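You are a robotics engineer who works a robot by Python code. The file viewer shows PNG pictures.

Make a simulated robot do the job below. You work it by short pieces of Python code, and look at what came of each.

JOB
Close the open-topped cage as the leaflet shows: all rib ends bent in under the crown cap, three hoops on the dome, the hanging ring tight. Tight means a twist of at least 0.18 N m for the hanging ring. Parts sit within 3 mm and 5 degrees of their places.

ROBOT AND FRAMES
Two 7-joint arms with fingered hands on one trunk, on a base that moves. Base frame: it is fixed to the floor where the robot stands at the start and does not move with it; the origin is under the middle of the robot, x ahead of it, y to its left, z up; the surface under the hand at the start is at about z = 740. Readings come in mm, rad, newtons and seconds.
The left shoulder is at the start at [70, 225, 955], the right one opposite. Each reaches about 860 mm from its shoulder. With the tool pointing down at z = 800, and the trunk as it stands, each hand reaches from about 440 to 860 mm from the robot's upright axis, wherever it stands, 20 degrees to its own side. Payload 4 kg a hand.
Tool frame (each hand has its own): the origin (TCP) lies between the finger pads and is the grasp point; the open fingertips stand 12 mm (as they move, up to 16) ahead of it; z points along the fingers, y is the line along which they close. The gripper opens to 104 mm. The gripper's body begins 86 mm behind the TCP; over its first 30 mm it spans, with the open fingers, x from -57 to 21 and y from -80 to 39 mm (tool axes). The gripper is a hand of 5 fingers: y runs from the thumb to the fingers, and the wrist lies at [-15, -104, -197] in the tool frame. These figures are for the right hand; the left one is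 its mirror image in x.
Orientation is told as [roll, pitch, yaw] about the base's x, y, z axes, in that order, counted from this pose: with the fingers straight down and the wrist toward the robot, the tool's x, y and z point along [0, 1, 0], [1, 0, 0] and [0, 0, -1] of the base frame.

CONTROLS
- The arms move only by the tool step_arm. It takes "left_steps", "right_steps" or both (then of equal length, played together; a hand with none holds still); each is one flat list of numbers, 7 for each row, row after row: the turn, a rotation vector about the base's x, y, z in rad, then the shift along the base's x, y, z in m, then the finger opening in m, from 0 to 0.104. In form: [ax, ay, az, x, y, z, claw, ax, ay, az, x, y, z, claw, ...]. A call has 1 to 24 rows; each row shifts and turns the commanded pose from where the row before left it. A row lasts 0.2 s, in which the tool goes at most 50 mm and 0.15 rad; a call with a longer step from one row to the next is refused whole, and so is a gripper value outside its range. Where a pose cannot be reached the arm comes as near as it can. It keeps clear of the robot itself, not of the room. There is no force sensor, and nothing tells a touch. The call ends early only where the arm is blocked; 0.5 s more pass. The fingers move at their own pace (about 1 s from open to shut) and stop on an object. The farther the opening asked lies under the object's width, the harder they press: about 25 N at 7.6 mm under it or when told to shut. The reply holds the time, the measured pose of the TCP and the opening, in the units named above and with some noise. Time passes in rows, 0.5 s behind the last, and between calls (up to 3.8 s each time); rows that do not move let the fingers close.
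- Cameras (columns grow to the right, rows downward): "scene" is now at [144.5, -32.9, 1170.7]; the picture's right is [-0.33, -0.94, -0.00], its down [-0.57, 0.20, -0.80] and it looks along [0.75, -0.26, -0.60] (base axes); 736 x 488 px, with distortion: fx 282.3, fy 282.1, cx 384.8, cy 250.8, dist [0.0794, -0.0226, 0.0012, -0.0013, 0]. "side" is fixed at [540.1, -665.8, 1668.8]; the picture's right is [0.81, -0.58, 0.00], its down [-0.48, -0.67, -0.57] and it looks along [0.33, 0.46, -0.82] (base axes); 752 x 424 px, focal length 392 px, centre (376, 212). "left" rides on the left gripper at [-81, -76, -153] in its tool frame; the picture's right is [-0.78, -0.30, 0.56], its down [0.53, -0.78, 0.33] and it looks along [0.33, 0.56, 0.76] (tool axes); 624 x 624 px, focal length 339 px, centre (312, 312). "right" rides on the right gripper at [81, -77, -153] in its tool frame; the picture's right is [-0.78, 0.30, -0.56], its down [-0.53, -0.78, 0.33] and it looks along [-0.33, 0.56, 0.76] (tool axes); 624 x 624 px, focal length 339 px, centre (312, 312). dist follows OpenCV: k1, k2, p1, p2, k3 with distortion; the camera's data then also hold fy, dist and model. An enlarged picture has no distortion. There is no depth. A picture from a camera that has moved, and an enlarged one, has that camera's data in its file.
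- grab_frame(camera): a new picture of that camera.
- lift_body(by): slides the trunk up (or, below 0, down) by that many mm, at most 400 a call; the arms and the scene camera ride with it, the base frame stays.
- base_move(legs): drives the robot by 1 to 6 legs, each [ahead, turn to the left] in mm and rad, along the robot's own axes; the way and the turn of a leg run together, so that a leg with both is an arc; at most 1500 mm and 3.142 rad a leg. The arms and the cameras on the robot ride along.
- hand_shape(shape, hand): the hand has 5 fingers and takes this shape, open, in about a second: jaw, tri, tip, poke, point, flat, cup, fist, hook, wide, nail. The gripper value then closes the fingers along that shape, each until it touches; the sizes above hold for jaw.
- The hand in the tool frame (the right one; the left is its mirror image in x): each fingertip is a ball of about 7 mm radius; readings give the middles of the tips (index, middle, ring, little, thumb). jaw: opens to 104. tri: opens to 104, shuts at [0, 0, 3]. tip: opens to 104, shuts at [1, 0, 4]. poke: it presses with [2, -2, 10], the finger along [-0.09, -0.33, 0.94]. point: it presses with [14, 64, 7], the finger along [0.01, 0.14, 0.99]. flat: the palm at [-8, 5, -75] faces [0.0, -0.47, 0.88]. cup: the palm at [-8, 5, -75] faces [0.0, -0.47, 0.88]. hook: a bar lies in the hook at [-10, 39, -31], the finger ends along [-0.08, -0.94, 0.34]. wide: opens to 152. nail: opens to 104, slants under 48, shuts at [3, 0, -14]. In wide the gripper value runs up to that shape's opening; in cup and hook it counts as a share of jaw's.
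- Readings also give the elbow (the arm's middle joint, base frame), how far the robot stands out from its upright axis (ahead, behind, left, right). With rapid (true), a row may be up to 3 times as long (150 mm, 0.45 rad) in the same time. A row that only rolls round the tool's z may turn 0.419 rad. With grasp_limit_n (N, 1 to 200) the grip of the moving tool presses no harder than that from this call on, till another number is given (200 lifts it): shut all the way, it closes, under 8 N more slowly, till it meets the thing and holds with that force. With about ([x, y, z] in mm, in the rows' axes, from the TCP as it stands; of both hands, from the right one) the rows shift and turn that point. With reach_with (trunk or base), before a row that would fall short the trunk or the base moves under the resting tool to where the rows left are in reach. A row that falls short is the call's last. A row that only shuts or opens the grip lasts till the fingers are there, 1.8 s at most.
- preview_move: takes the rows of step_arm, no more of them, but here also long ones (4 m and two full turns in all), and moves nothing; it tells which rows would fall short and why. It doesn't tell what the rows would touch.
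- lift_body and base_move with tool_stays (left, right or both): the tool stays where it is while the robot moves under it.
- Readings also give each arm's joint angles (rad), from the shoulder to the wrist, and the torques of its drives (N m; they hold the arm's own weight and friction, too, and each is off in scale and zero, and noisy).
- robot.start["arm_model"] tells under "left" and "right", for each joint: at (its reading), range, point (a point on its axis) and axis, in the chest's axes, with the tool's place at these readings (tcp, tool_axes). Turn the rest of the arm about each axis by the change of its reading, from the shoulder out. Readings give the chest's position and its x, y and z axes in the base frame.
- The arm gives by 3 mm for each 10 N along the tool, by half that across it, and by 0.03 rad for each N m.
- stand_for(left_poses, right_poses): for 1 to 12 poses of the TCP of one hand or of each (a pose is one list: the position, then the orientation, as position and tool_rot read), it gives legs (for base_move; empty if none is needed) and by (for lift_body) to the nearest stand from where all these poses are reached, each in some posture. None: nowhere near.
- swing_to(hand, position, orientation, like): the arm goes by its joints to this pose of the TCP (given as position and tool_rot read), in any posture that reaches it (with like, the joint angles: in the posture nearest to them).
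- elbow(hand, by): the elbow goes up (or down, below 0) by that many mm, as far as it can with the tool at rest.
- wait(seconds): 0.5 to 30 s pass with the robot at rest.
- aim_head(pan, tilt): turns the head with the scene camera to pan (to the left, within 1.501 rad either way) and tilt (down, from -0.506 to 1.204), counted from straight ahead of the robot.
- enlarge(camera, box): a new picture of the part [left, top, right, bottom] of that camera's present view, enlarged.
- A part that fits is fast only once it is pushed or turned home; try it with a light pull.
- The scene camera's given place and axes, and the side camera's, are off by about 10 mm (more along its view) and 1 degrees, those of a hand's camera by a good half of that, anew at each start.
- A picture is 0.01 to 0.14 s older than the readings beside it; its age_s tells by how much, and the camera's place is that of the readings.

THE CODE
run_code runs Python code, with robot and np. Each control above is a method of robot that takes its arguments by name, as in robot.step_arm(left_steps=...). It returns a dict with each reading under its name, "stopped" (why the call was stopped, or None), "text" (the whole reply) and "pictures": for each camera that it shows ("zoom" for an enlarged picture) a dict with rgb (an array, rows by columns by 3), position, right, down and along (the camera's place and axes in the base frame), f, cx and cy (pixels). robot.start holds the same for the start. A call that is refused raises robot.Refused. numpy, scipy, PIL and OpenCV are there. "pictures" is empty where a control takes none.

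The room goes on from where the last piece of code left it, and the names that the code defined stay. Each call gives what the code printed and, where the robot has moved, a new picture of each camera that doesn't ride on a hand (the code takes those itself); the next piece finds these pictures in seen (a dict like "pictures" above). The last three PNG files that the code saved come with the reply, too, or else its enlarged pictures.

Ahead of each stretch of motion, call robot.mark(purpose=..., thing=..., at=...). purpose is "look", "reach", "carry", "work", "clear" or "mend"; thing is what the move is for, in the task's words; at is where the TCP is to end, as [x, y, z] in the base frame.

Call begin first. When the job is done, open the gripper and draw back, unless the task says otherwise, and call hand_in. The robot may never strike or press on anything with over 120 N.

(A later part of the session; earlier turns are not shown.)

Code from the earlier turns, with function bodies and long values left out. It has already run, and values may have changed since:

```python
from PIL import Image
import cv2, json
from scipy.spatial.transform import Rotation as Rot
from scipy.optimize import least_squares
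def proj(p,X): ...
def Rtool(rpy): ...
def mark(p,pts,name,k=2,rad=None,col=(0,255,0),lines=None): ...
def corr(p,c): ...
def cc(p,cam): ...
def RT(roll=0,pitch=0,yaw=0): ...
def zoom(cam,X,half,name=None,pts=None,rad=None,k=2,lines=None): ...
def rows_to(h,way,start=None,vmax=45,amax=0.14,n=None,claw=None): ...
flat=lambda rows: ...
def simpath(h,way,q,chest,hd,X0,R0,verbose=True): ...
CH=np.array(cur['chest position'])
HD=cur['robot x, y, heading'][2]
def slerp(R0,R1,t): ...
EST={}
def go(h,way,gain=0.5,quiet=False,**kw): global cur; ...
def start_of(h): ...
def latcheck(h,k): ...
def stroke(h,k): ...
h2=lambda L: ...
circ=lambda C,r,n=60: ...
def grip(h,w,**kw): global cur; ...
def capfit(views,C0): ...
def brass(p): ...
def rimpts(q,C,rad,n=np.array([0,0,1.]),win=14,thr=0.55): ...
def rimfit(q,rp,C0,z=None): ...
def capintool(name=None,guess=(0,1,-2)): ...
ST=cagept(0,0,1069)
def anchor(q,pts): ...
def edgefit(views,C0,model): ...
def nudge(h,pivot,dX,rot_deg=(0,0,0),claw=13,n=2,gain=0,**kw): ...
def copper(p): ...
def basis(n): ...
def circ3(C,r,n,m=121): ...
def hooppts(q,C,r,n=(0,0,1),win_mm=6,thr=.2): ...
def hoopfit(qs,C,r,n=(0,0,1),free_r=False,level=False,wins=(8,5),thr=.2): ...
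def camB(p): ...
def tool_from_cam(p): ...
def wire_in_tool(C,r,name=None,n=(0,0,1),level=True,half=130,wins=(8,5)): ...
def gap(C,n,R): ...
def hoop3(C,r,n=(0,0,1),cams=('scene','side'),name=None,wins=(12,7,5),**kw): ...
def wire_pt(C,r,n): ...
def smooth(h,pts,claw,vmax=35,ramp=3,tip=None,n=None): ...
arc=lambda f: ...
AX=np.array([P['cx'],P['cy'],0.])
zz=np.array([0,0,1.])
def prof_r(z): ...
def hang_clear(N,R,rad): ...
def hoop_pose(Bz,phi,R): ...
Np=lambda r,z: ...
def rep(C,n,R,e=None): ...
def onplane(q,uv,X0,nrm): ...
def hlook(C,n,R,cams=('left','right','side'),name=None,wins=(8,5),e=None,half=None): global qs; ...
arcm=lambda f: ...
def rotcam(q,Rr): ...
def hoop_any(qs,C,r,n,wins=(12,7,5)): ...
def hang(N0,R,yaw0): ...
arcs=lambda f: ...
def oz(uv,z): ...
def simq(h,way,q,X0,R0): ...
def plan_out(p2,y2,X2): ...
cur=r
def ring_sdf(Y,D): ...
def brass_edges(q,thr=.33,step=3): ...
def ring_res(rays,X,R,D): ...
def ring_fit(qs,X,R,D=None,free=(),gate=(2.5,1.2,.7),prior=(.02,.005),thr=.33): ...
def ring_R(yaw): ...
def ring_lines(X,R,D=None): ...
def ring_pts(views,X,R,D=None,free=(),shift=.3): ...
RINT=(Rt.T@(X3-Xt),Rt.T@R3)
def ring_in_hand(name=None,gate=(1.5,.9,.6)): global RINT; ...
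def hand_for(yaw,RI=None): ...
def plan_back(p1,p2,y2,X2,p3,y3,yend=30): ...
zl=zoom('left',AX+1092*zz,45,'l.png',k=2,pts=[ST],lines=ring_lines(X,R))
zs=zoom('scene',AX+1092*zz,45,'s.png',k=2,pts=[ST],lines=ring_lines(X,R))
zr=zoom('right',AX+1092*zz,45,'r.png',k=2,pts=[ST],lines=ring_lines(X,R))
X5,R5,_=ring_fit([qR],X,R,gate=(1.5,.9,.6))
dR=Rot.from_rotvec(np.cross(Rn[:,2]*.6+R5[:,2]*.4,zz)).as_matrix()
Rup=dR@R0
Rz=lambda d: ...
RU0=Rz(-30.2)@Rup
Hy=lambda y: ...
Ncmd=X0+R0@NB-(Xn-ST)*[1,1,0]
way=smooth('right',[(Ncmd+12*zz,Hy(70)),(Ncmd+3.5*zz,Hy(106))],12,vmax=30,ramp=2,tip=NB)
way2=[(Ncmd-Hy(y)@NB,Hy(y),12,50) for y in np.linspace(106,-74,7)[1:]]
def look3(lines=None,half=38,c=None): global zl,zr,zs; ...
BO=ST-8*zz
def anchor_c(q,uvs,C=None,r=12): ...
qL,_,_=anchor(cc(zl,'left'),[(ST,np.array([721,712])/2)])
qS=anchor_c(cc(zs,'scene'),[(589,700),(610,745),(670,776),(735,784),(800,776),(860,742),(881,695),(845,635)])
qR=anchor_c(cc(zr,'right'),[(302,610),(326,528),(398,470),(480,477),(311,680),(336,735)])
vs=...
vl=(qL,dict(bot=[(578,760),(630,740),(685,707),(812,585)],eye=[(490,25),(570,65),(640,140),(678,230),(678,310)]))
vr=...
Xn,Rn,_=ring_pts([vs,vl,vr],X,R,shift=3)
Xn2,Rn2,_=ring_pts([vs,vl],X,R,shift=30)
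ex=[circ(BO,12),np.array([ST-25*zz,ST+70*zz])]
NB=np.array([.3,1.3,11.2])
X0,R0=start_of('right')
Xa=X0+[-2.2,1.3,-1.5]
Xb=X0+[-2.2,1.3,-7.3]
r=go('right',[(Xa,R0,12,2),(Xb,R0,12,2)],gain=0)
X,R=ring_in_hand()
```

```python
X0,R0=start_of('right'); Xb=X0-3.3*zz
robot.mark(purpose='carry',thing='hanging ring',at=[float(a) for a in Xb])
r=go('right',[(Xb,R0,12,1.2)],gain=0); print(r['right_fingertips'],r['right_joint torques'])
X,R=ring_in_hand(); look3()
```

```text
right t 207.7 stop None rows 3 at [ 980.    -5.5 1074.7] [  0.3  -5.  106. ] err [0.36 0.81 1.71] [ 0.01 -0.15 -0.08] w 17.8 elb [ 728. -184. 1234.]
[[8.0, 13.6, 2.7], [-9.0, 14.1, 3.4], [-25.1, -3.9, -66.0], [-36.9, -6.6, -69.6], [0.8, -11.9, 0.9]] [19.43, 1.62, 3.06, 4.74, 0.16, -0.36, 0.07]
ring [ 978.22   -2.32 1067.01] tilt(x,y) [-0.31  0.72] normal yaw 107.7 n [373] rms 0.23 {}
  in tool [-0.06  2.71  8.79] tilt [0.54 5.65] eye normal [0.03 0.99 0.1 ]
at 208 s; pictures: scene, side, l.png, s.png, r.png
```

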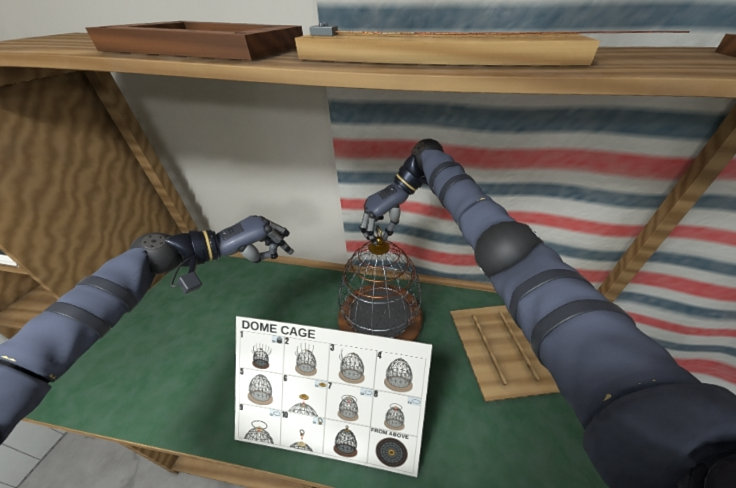

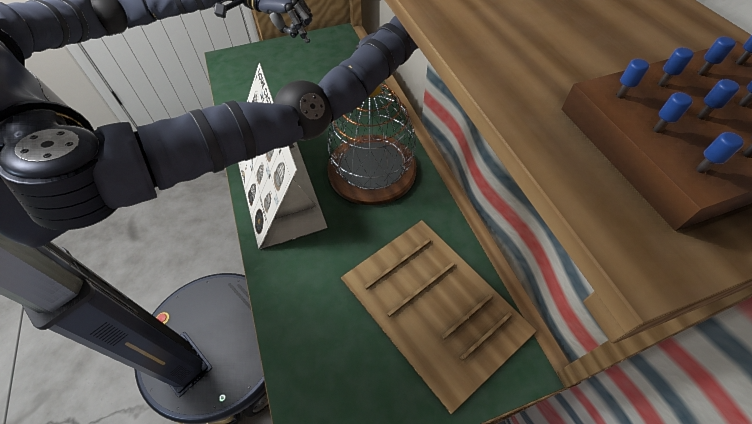

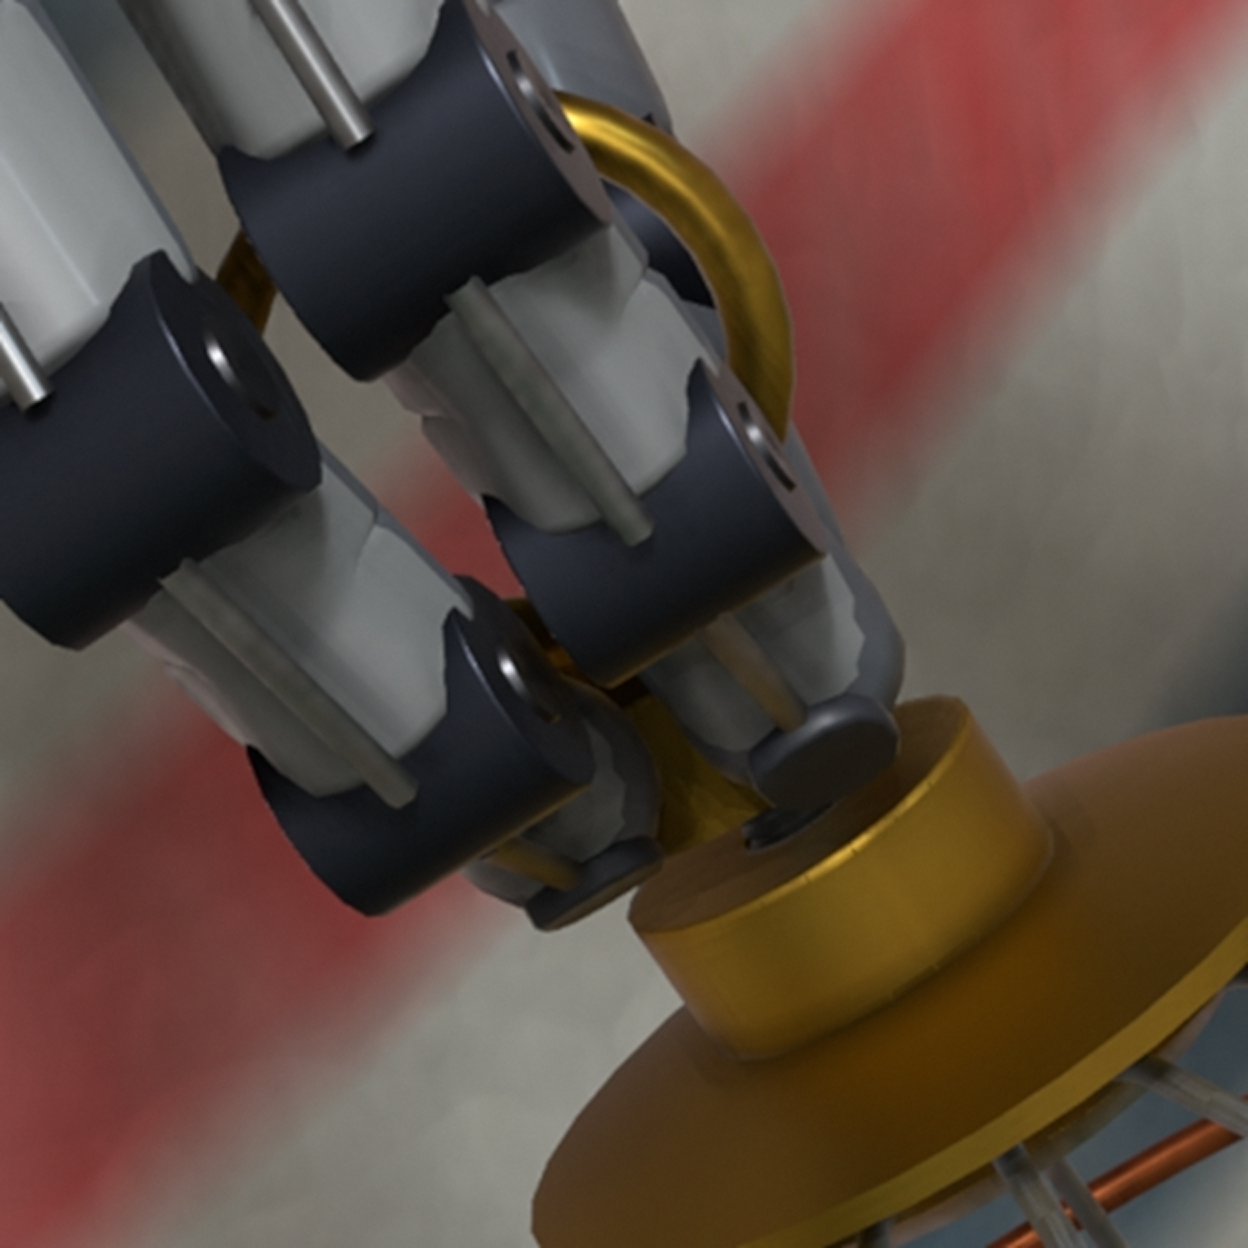

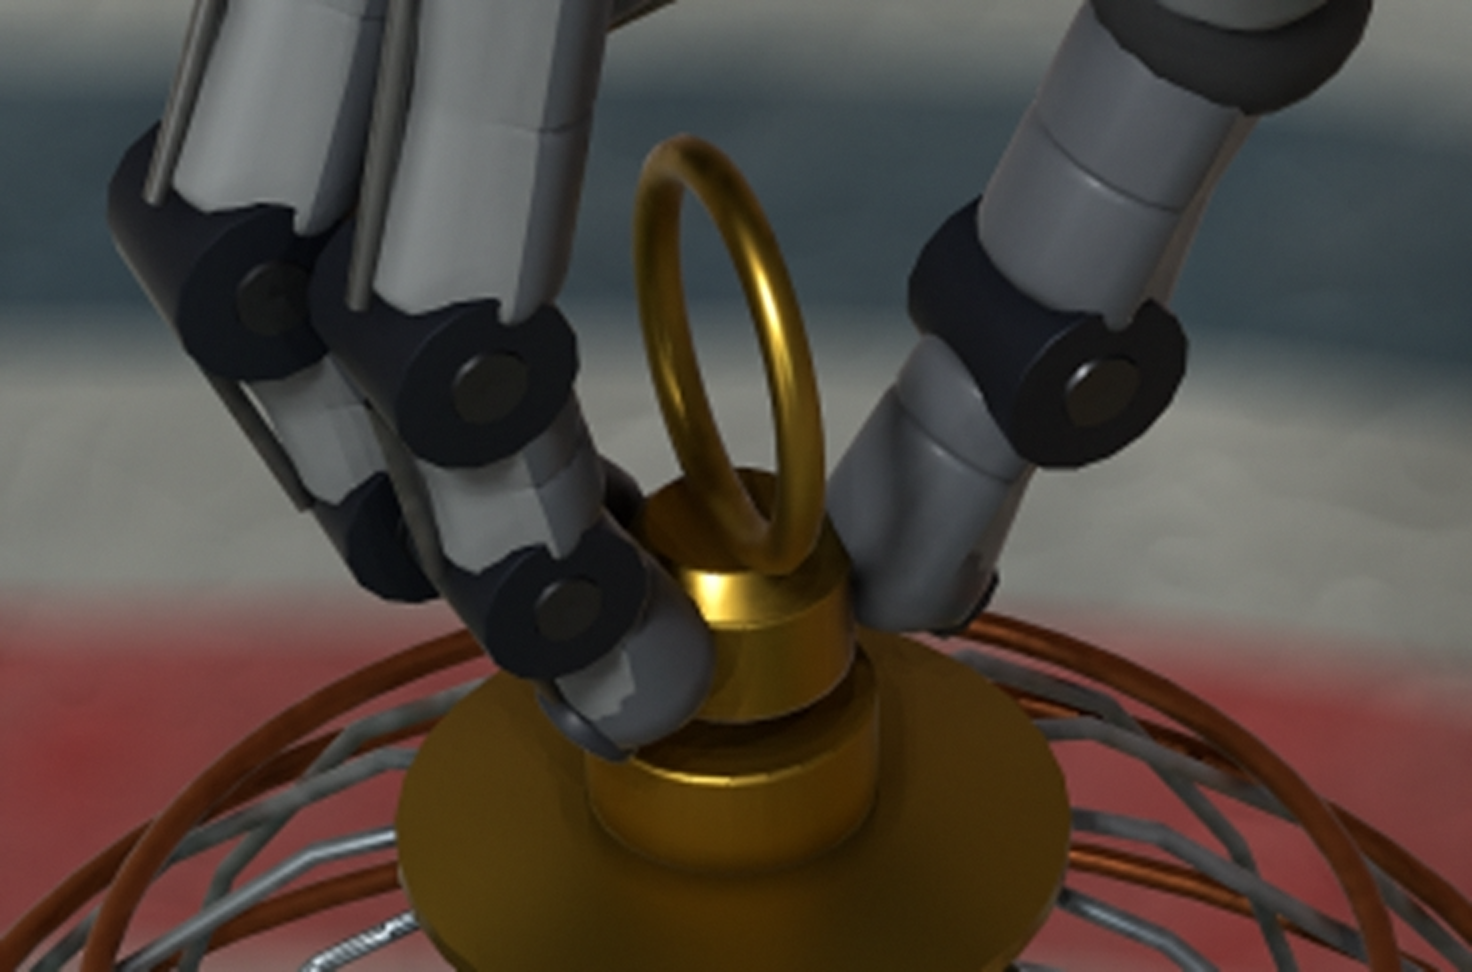

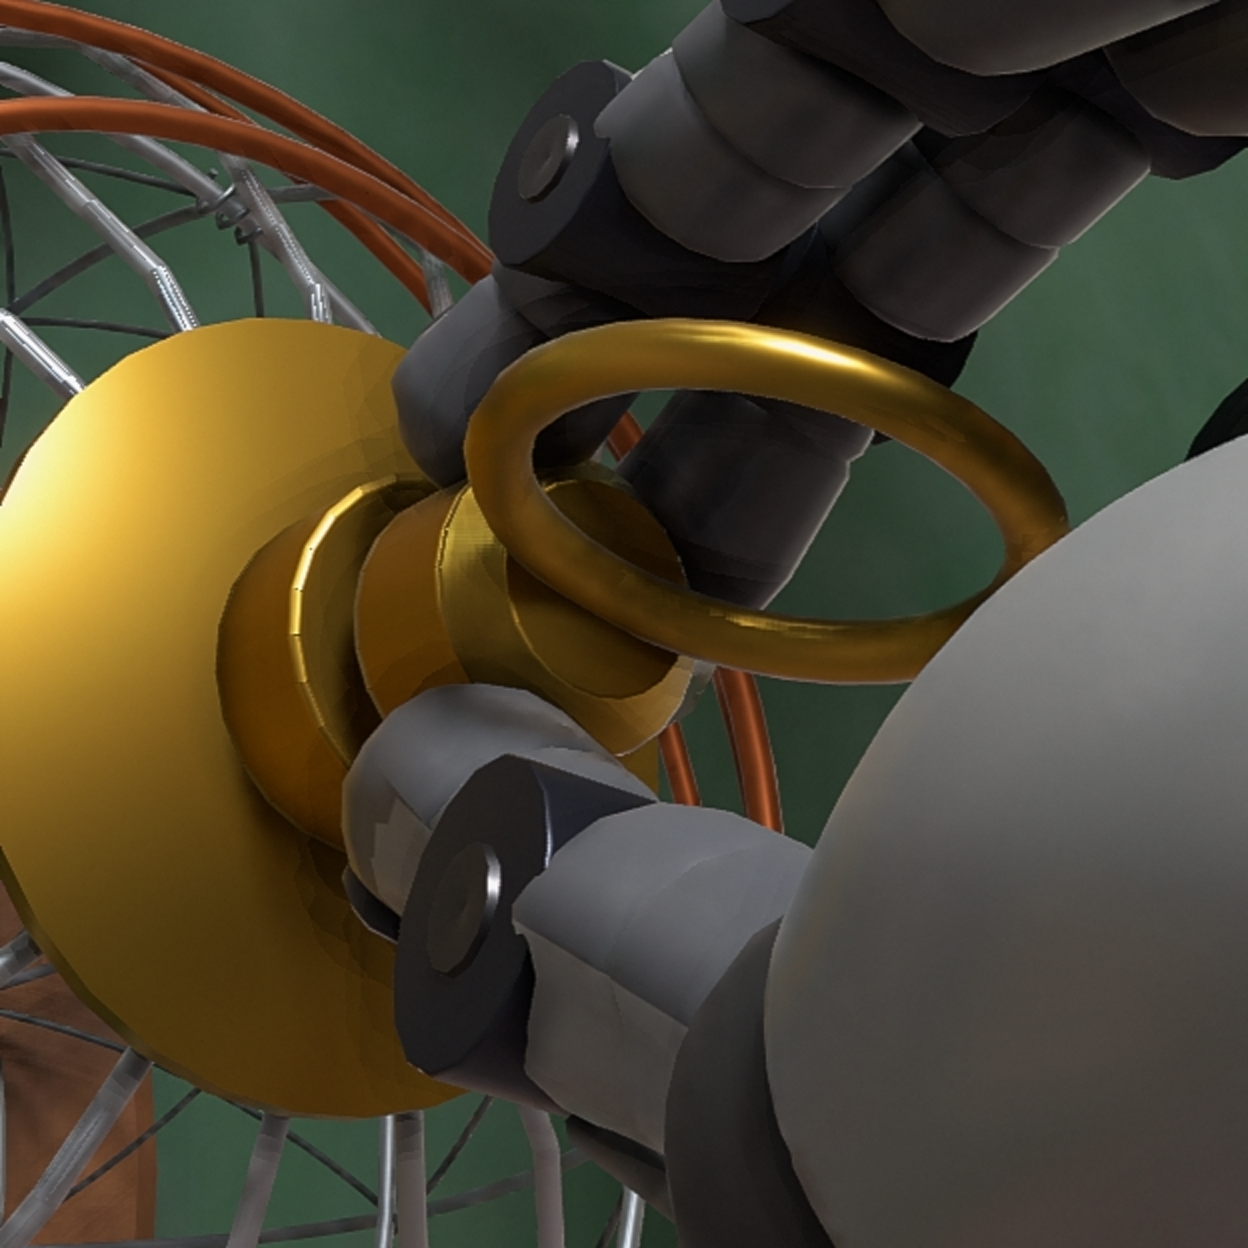

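```python
X0,R0=start_of('right'); NC=X0+R0@NB; print(NC)
YAW=106.
def turn(y1,dz=0,claw=12,step=8.3,ramp=2,gain=0,**kw):
    global YAW
    X0,R0=start_of('right'); N=X0+R0@NB; d=y1-YAW; n=int(np.ceil(abs(d)/step))+ramp-1
    w=np.minimum(1,np.minimum(np.arange(1,n+1),np.arange(n,0,-1))/ramp); u=np.cumsum(w)/w.sum()
    way=[(N+dz*t*zz-Rz(d*t)@R0@NB,Rz(d*t)@R0,claw,50) for t in u]
    r=go('right',way,gain=gain,**kw); YAW=y1; print('  tips',r['right_fingertips'][:2],r['right_fingertips'][4],'q',r['right_joint angles'],'tq',r['right_joint torques']); return r
robot.mark(purpose='work',thing='hanging ring',at=[float(a) for a in X0])
r=turn(26)
X,R=ring_in_hand(); look3()
```

```text
[ 978.64   -4.23 1061.95]
right t 210.5 stop None rows 11 at [ 976.    -4.1 1076.2] [ 0.6 -5.4 26. ] err [-0.77  1.48  3.21] [ 0.34 -0.24 -0.09] w 16.4 elb [ 676. -282. 1142.]
  tips [[8.7, 13.8, 3.6], [-9.8, 13.3, 2.8]] [0.8, -11.9, 0.9] q [0.991, 0.538, -0.752, 1.546, 0.733, -1.306, 0.405] tq [16.54, 4.92, 7.14, 3.25, -1.14, 0.25, -0.04]
ring [ 979.74   -2.68 1066.59] tilt(x,y) [ 0.75 -0.04] normal yaw 27.0 n [354] rms 0.17 {}
  in tool [0.24 3.15 9.63] tilt [0.16 6.09] eye normal [0.02 0.99 0.11]
at 210 s; pictures: scene, side, l.png, s.png, r.png
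```

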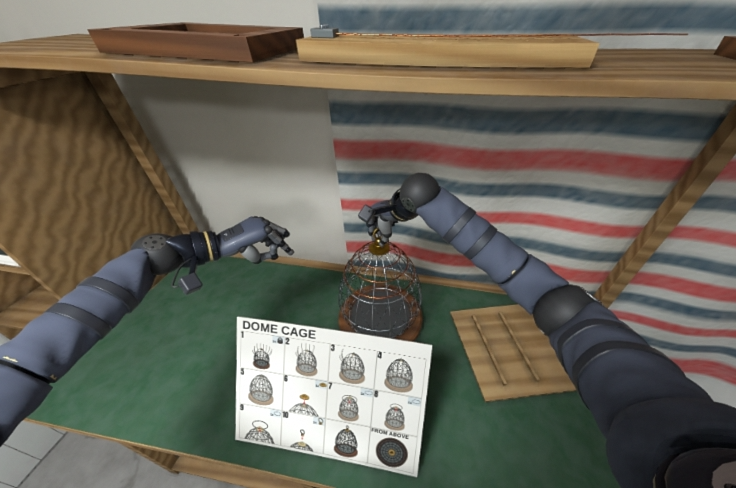

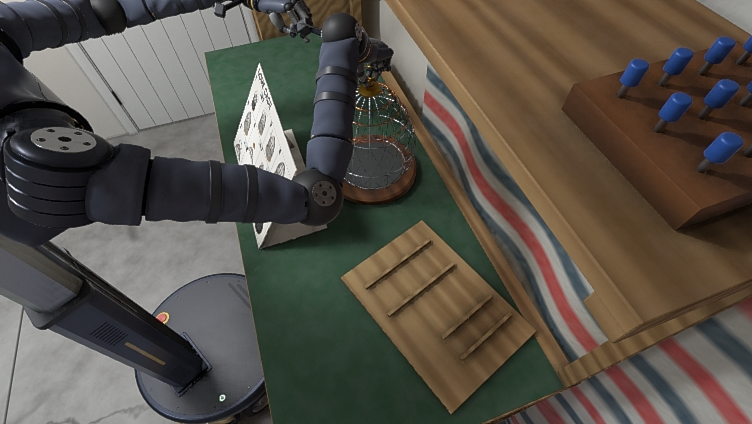

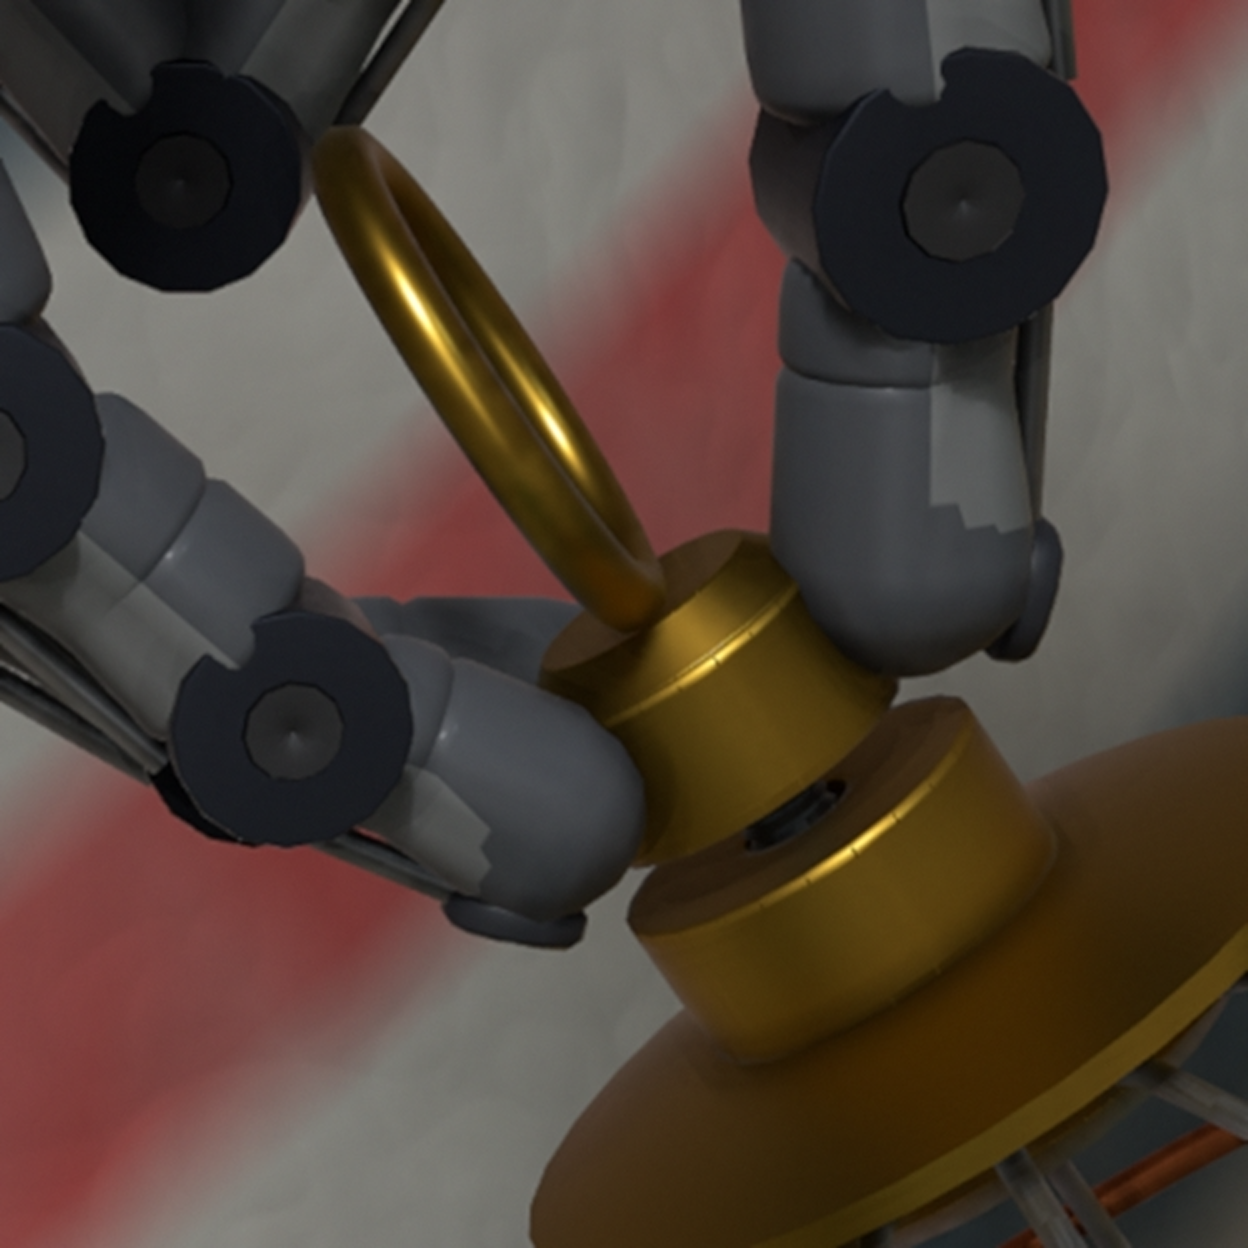

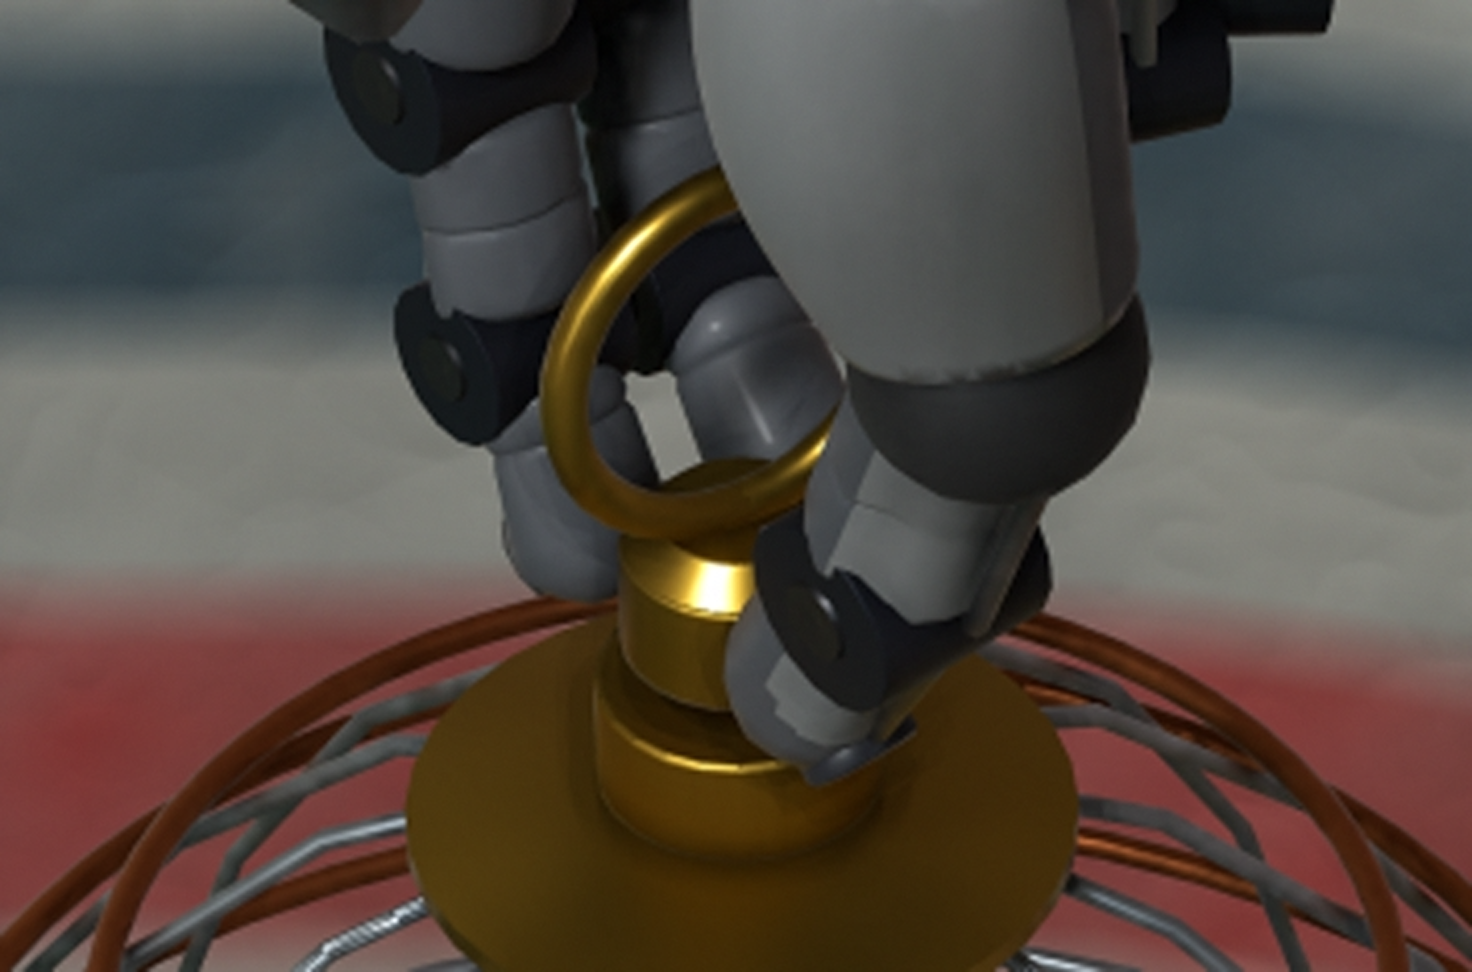

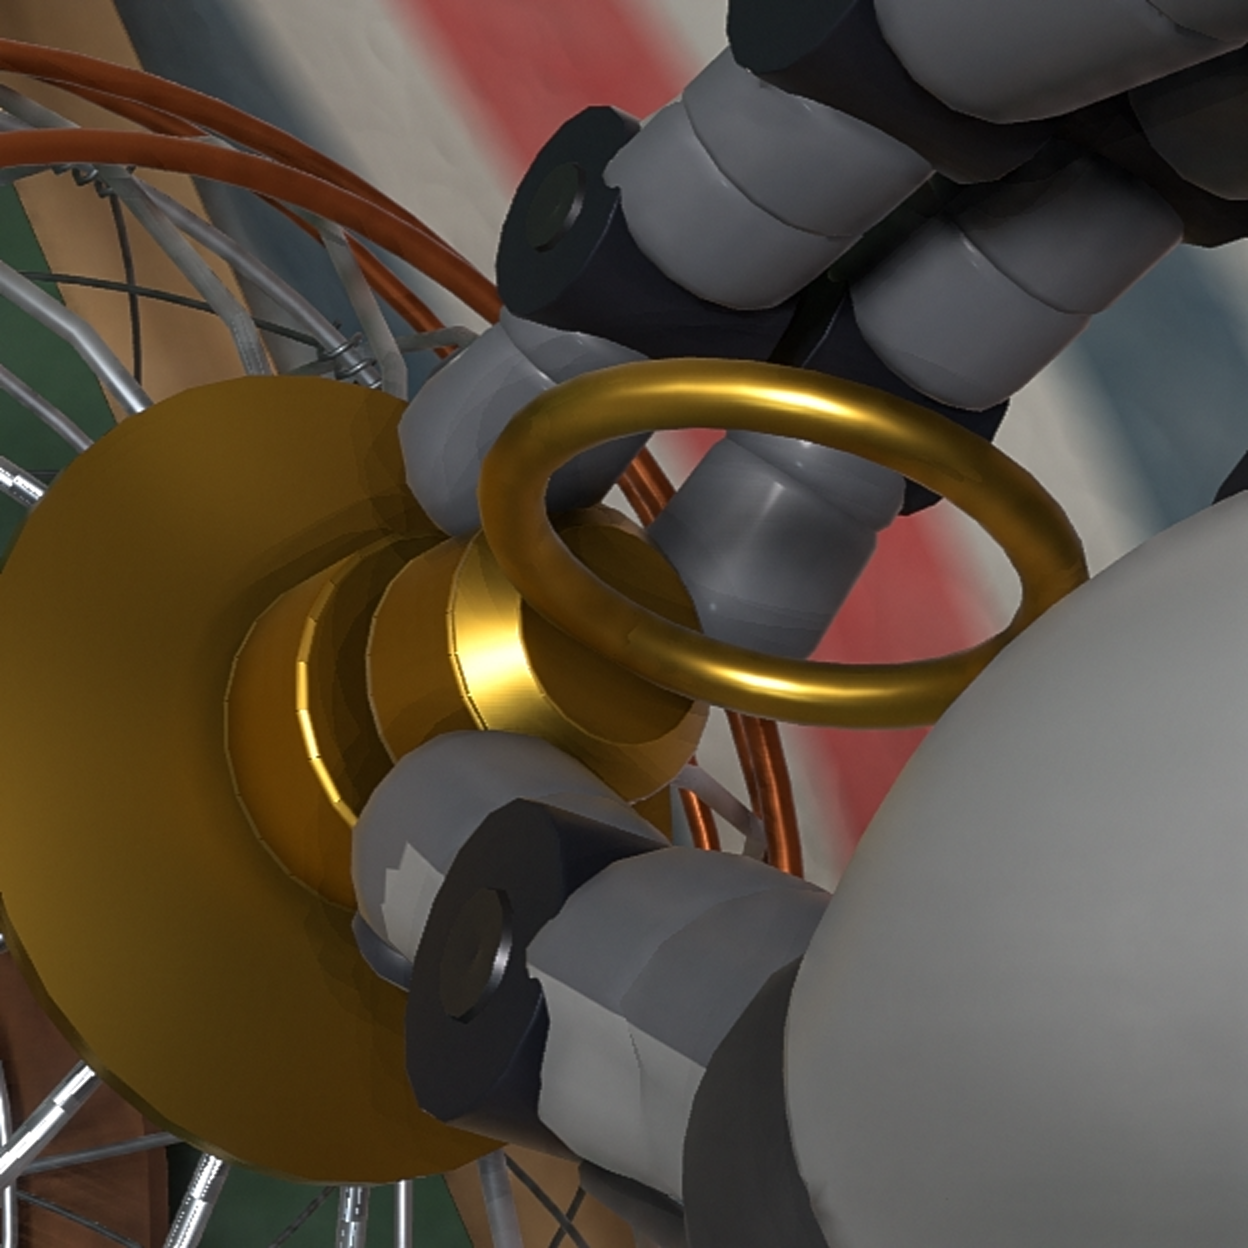

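```python
pl=robot.grab_frame(camera='left')['pictures']['left']; u,v=proj(cc(pl,'left'),AX+1072*zz)[0]; BL=[int(u-30),int(v-30),int(u+30),int(v+30)]
ps=robot.grab_frame(camera='scene')['pictures']['scene']; u,v=proj(cc(ps,'scene'),AX+1075*zz)[0]; BS=[int(u-24),int(v-16),int(u+24),int(v+16)]
LOG=[]
def snap(tag):
    a=robot.enlarge(camera='left',box=BL)['pictures']['zoom']; b=robot.enlarge(camera='scene',box=BS)['pictures']['zoom']; LOG.append((tag,a,b))
def sheet(idx,name='sheet.png'):
    rows=[np.hstack([cv2.resize(np.ascontiguousarray(LOG[i][1]['rgb']),(488,488),interpolation=cv2.INTER_AREA),LOG[i][2]['rgb']]) for i in idx]
    Image.fromarray(np.vstack(rows)).save(name)
snap('80')
robot.mark(purpose='work',thing='hanging ring',at=[float(a) for a in start_of('right')[0]])
r=turn(-58); snap('164'); sheet([-2,-1])
X,R=ring_in_hand('r.png')
```

```text
right t 213.3 stop None rows 12 at [ 977.7   -1.  1074.5] [  0.3  -5.  -58.1] err [0.59 1.51 1.51] [-0.07  0.06 -0.17] w 16.6 elb [ 721. -156. 1212.]
  tips [[9.8, 12.8, 2.2], [-7.2, 12.7, 2.4]] [0.5, -13.0, 2.0] q [1.304, 0.18, -1.145, 1.089, 0.424, -2.011, 1.784] tq [18.83, 2.4, 4.86, 1.31, -0.84, -1.42, -0.1]
Traceback (most recent call last):
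  File "code135", line 11, in <module>
    r=turn(-58); snap('164'); sheet([-2,-1])
                              ~~~~~^^^^^^^^^
  File "code135", line 7, in sheet
    rows=[np.hstack([cv2.resize(np.ascontiguousarray(LOG[i][1]['rgb']),(488,488),interpolation=cv2.INTER_AREA),LOG[i][2]['rgb']]) for i in idx]
          ~~~~~~~~~^^^^^^^^^^^^^^^^^^^^^^^^^^^^^^^^^^^^^^^^^^^^^^^^^^^^^^^^^^^^^^^^^^^^^^^^^^^^^^^^^^^^^^^^^^^^^^^^^^^^^^^^^^^^^^
ValueError: all the input array dimensions except for the concatenation axis must match exactly, but along dimension 0, the array at index 0 has size 488 and the array at index 1 has size 486
at 213 s; pictures: scene, side, 727_zoom.png, 729_zoom.png, 730_zoom.png
```

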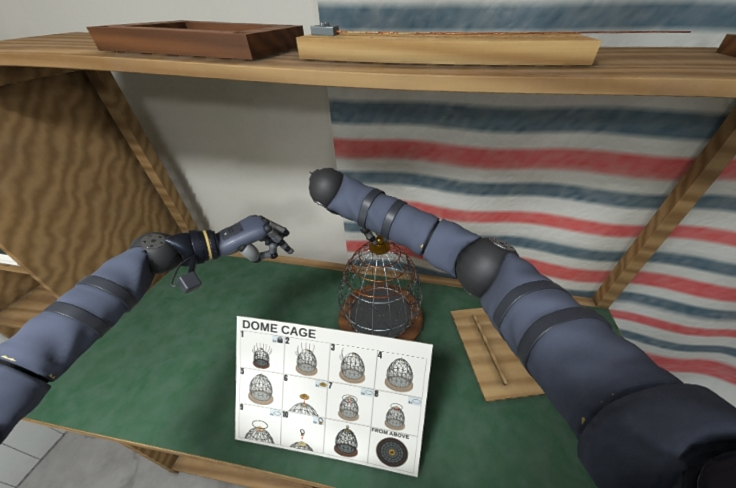

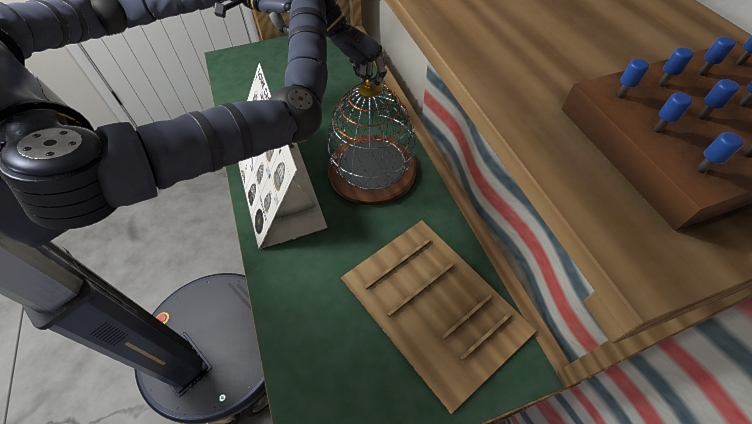

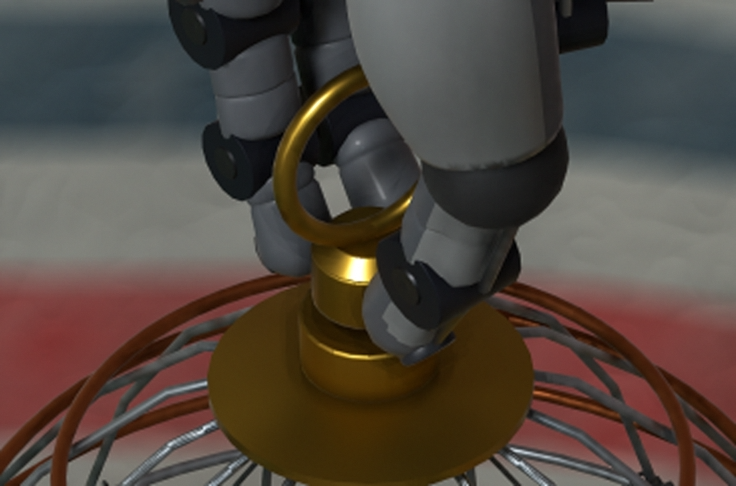

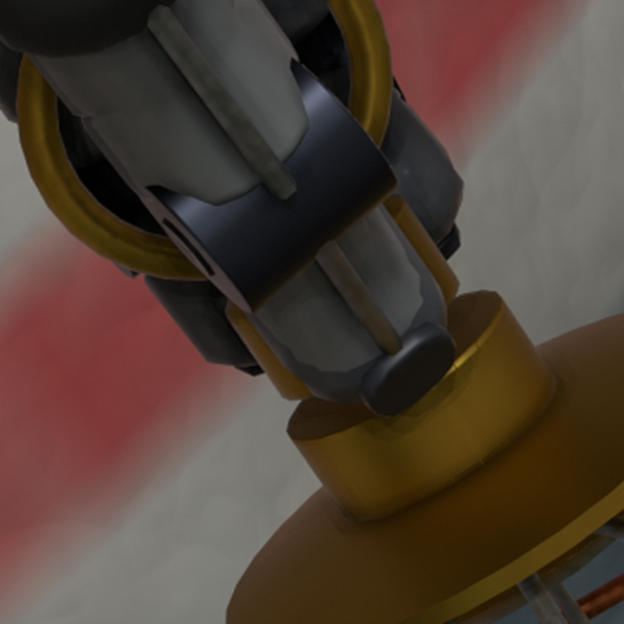

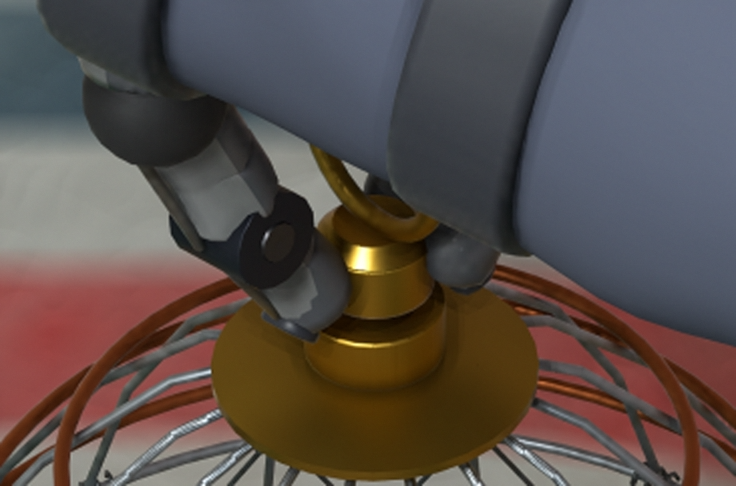

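```python
def sheet(idx,name='sheet.png',crop=(200,200,560,470),k=3):
    x0,y0,x1,y1=crop; ims=[]
    for i in idx:
        im=cv2.resize(np.clip(LOG[i][1]['rgb'][y0:y1,x0:x1]*1.6,0,255).astype(np.uint8),None,fx=k,fy=k,interpolation=cv2.INTER_CUBIC); cv2.putText(im,LOG[i][0],(10,30),0,1,(255,255,255),2); ims.append(im)
    Image.fromarray(np.vstack(ims)).save(name)
sheet([-2,-1])
X,R=ring_in_hand('r.png')
print(LOG[0][1]['f'],np.linalg.norm(LOG[0][1]['position']-ST))
```

```text
ring [ 979.33   -3.69 1065.5 ] tilt(x,y) [ 1.09 -0.4 ] normal yaw -53.1 n [412] rms 0.19 {}
  in tool [0.35 1.83 8.77] tilt [1.06 5.93] eye normal [0.09 0.99 0.1 ]
3521.7 377.386817795166
at 213 s; pictures: sheet.png, r.png
```

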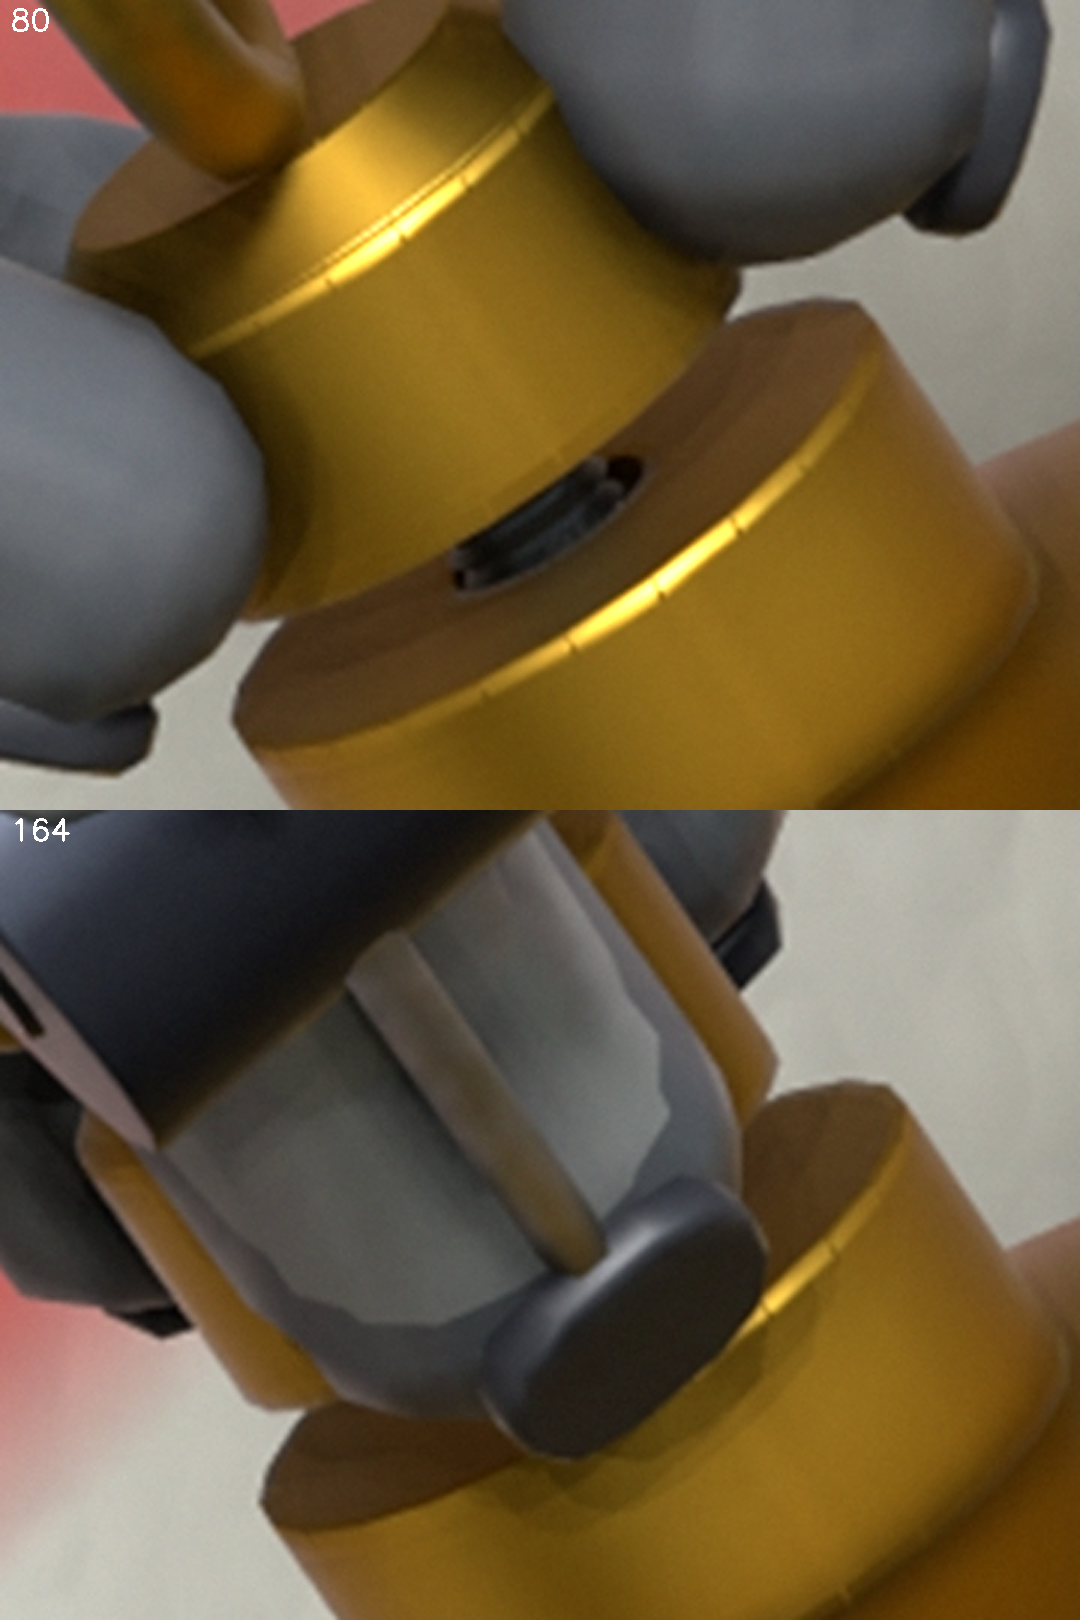

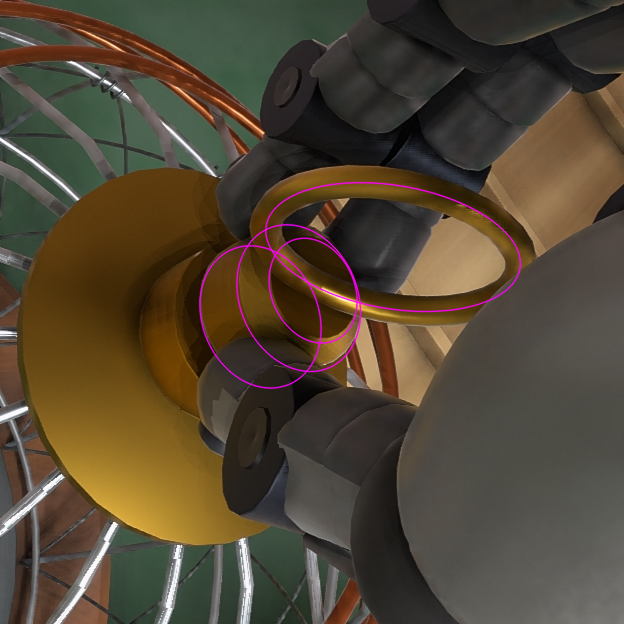

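```python
Hu=lambda y:RT(0,0,y)
X0,R0=start_of('right'); NC=X0+R0@NB; print('centre so far',NC)
NBu=np.array([.1,1.9,9.3]); NC=NC+[0,.6,0]; NC[2]=1074.6-9.3+.3
def wind_rows(y0,y1,NC,claw=38,fast=.3):
    """rows from the present commanded pose: open, come upright, roll back, end centred at yaw y1"""
    X0,R0=start_of('right'); XA=NC-Hu(y0+4)@NBu; rows=[]
    rows+=rows_to('right',[(X0+(XA-X0)*.3,slerp(R0,Hu(y0),.2),24),(X0+(XA-X0)*.7,slerp(R0,Hu(y0),.6),claw),(XA,Hu(y0+4),claw)],start=(X0,R0),n=1)
    d=np.radians(y1-y0-4)-.13-.06; m=int(np.ceil(d/fast))+1; w=np.ones(m); w[0]=w[-1]=.6; w*=d/w.sum()
    rows+=[[0,0,a,0,0,0,claw/1000] for a in w]
    XB=NC-Hu(y1)@NBu; D=(XB-XA)/1000
    rows+=[[0,0,.13,*(D*.6),claw/1000],[0,0,.06,*(D*.4),(claw-8)/1000]]
    return rows,(XB,Hu(y1))
rows,end=wind_rows(YAW,113,NC); print(len(rows),np.round(rows,3)[:,2])
pv=robot.preview_move(right_steps=flat(rows)); print(pv['text'][:300])
```

```text
centre so far [ 978.64   -4.23 1061.95]
16 [-0.   -0.    0.07  0.16  0.27  0.27  0.27  0.27  0.27  0.27  0.27  0.27  0.27  0.16  0.13  0.06]
every row is in reach
right fingertips at the last pose, as now bent (base frame): [[966.0, 2.0, 1072.0], [982.0, 9.0, 1073.0], [1004.0, 0.0, 1141.0], [1016.0, 3.0, 1145.0], [984.0, -19.0, 1073.0]]
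at 213 s; pictures: scene, side
```

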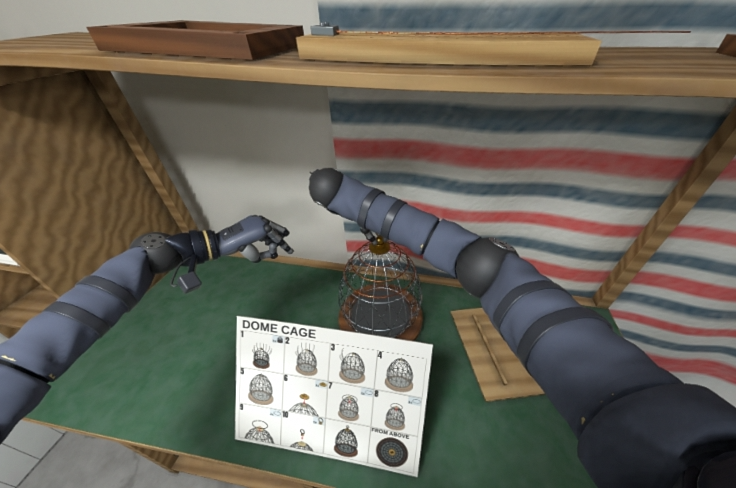

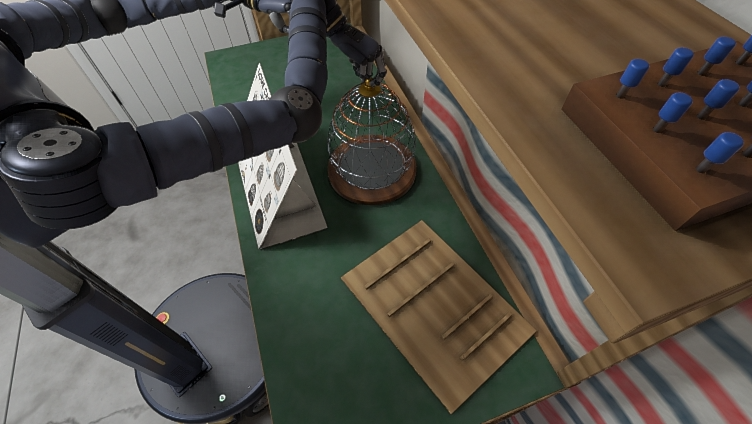

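```python
def wind(y1,NC,**kw):
    global cur,YAW
    rows,end=wind_rows(YAW,y1,NC,**kw)
    robot.mark(purpose='reach',thing='hanging ring',at=[float(a) for a in end[0]])
    r=robot.step_arm(right_steps=flat(rows)); cur=r; EST['right']=end; YAW=y1
    print('wind t',r['time'],r['stopped'],'err',np.array(r['right_position'])-end[0],np.degrees(Rot.from_matrix(Rtool(r['right_tool_rot'])@end[1].T).as_rotvec()),'w',r['right_grip_width'],'q',r['right_joint angles'],'tq',r['right_joint torques']); return r
def ring_guess(delta,pos=(0.1,3.7,9.3)):
    global RINT
    Rt=Hu(0); RINT=(np.array(pos,float),Rt.T@ring_R(delta))
r=wind(113,NC)
ring_guess(14); X,R=ring_in_hand('r.png',gate=(3,2,1.2,.7)); snap('open1'); sheet([0,-1])
mark(cc(LOG[-1][2],'scene'),None,'s.png',k=1)
```

```text
wind t 217.0 None err [ 0.12 -1.16  1.5 ] [-0.06 -0.15  0.22] w 28.8 q [1.471, 0.18, -0.986, 0.276, 1.642, -1.703, -1.667] tq [22.37, 0.75, 3.13, 4.17, 0.48, -0.32, -0.01]
ring [ 977.9    -2.49 1066.7 ] tilt(x,y) [0.84 1.73] normal yaw 126.5 n [379] rms 0.33 {}
  in tool [0.82 3.22 9.16] tilt [-1.56  1.19] eye normal [0.23 0.97 0.01]
at 217 s; pictures: scene, side, r.png, sheet.png, s.png
```

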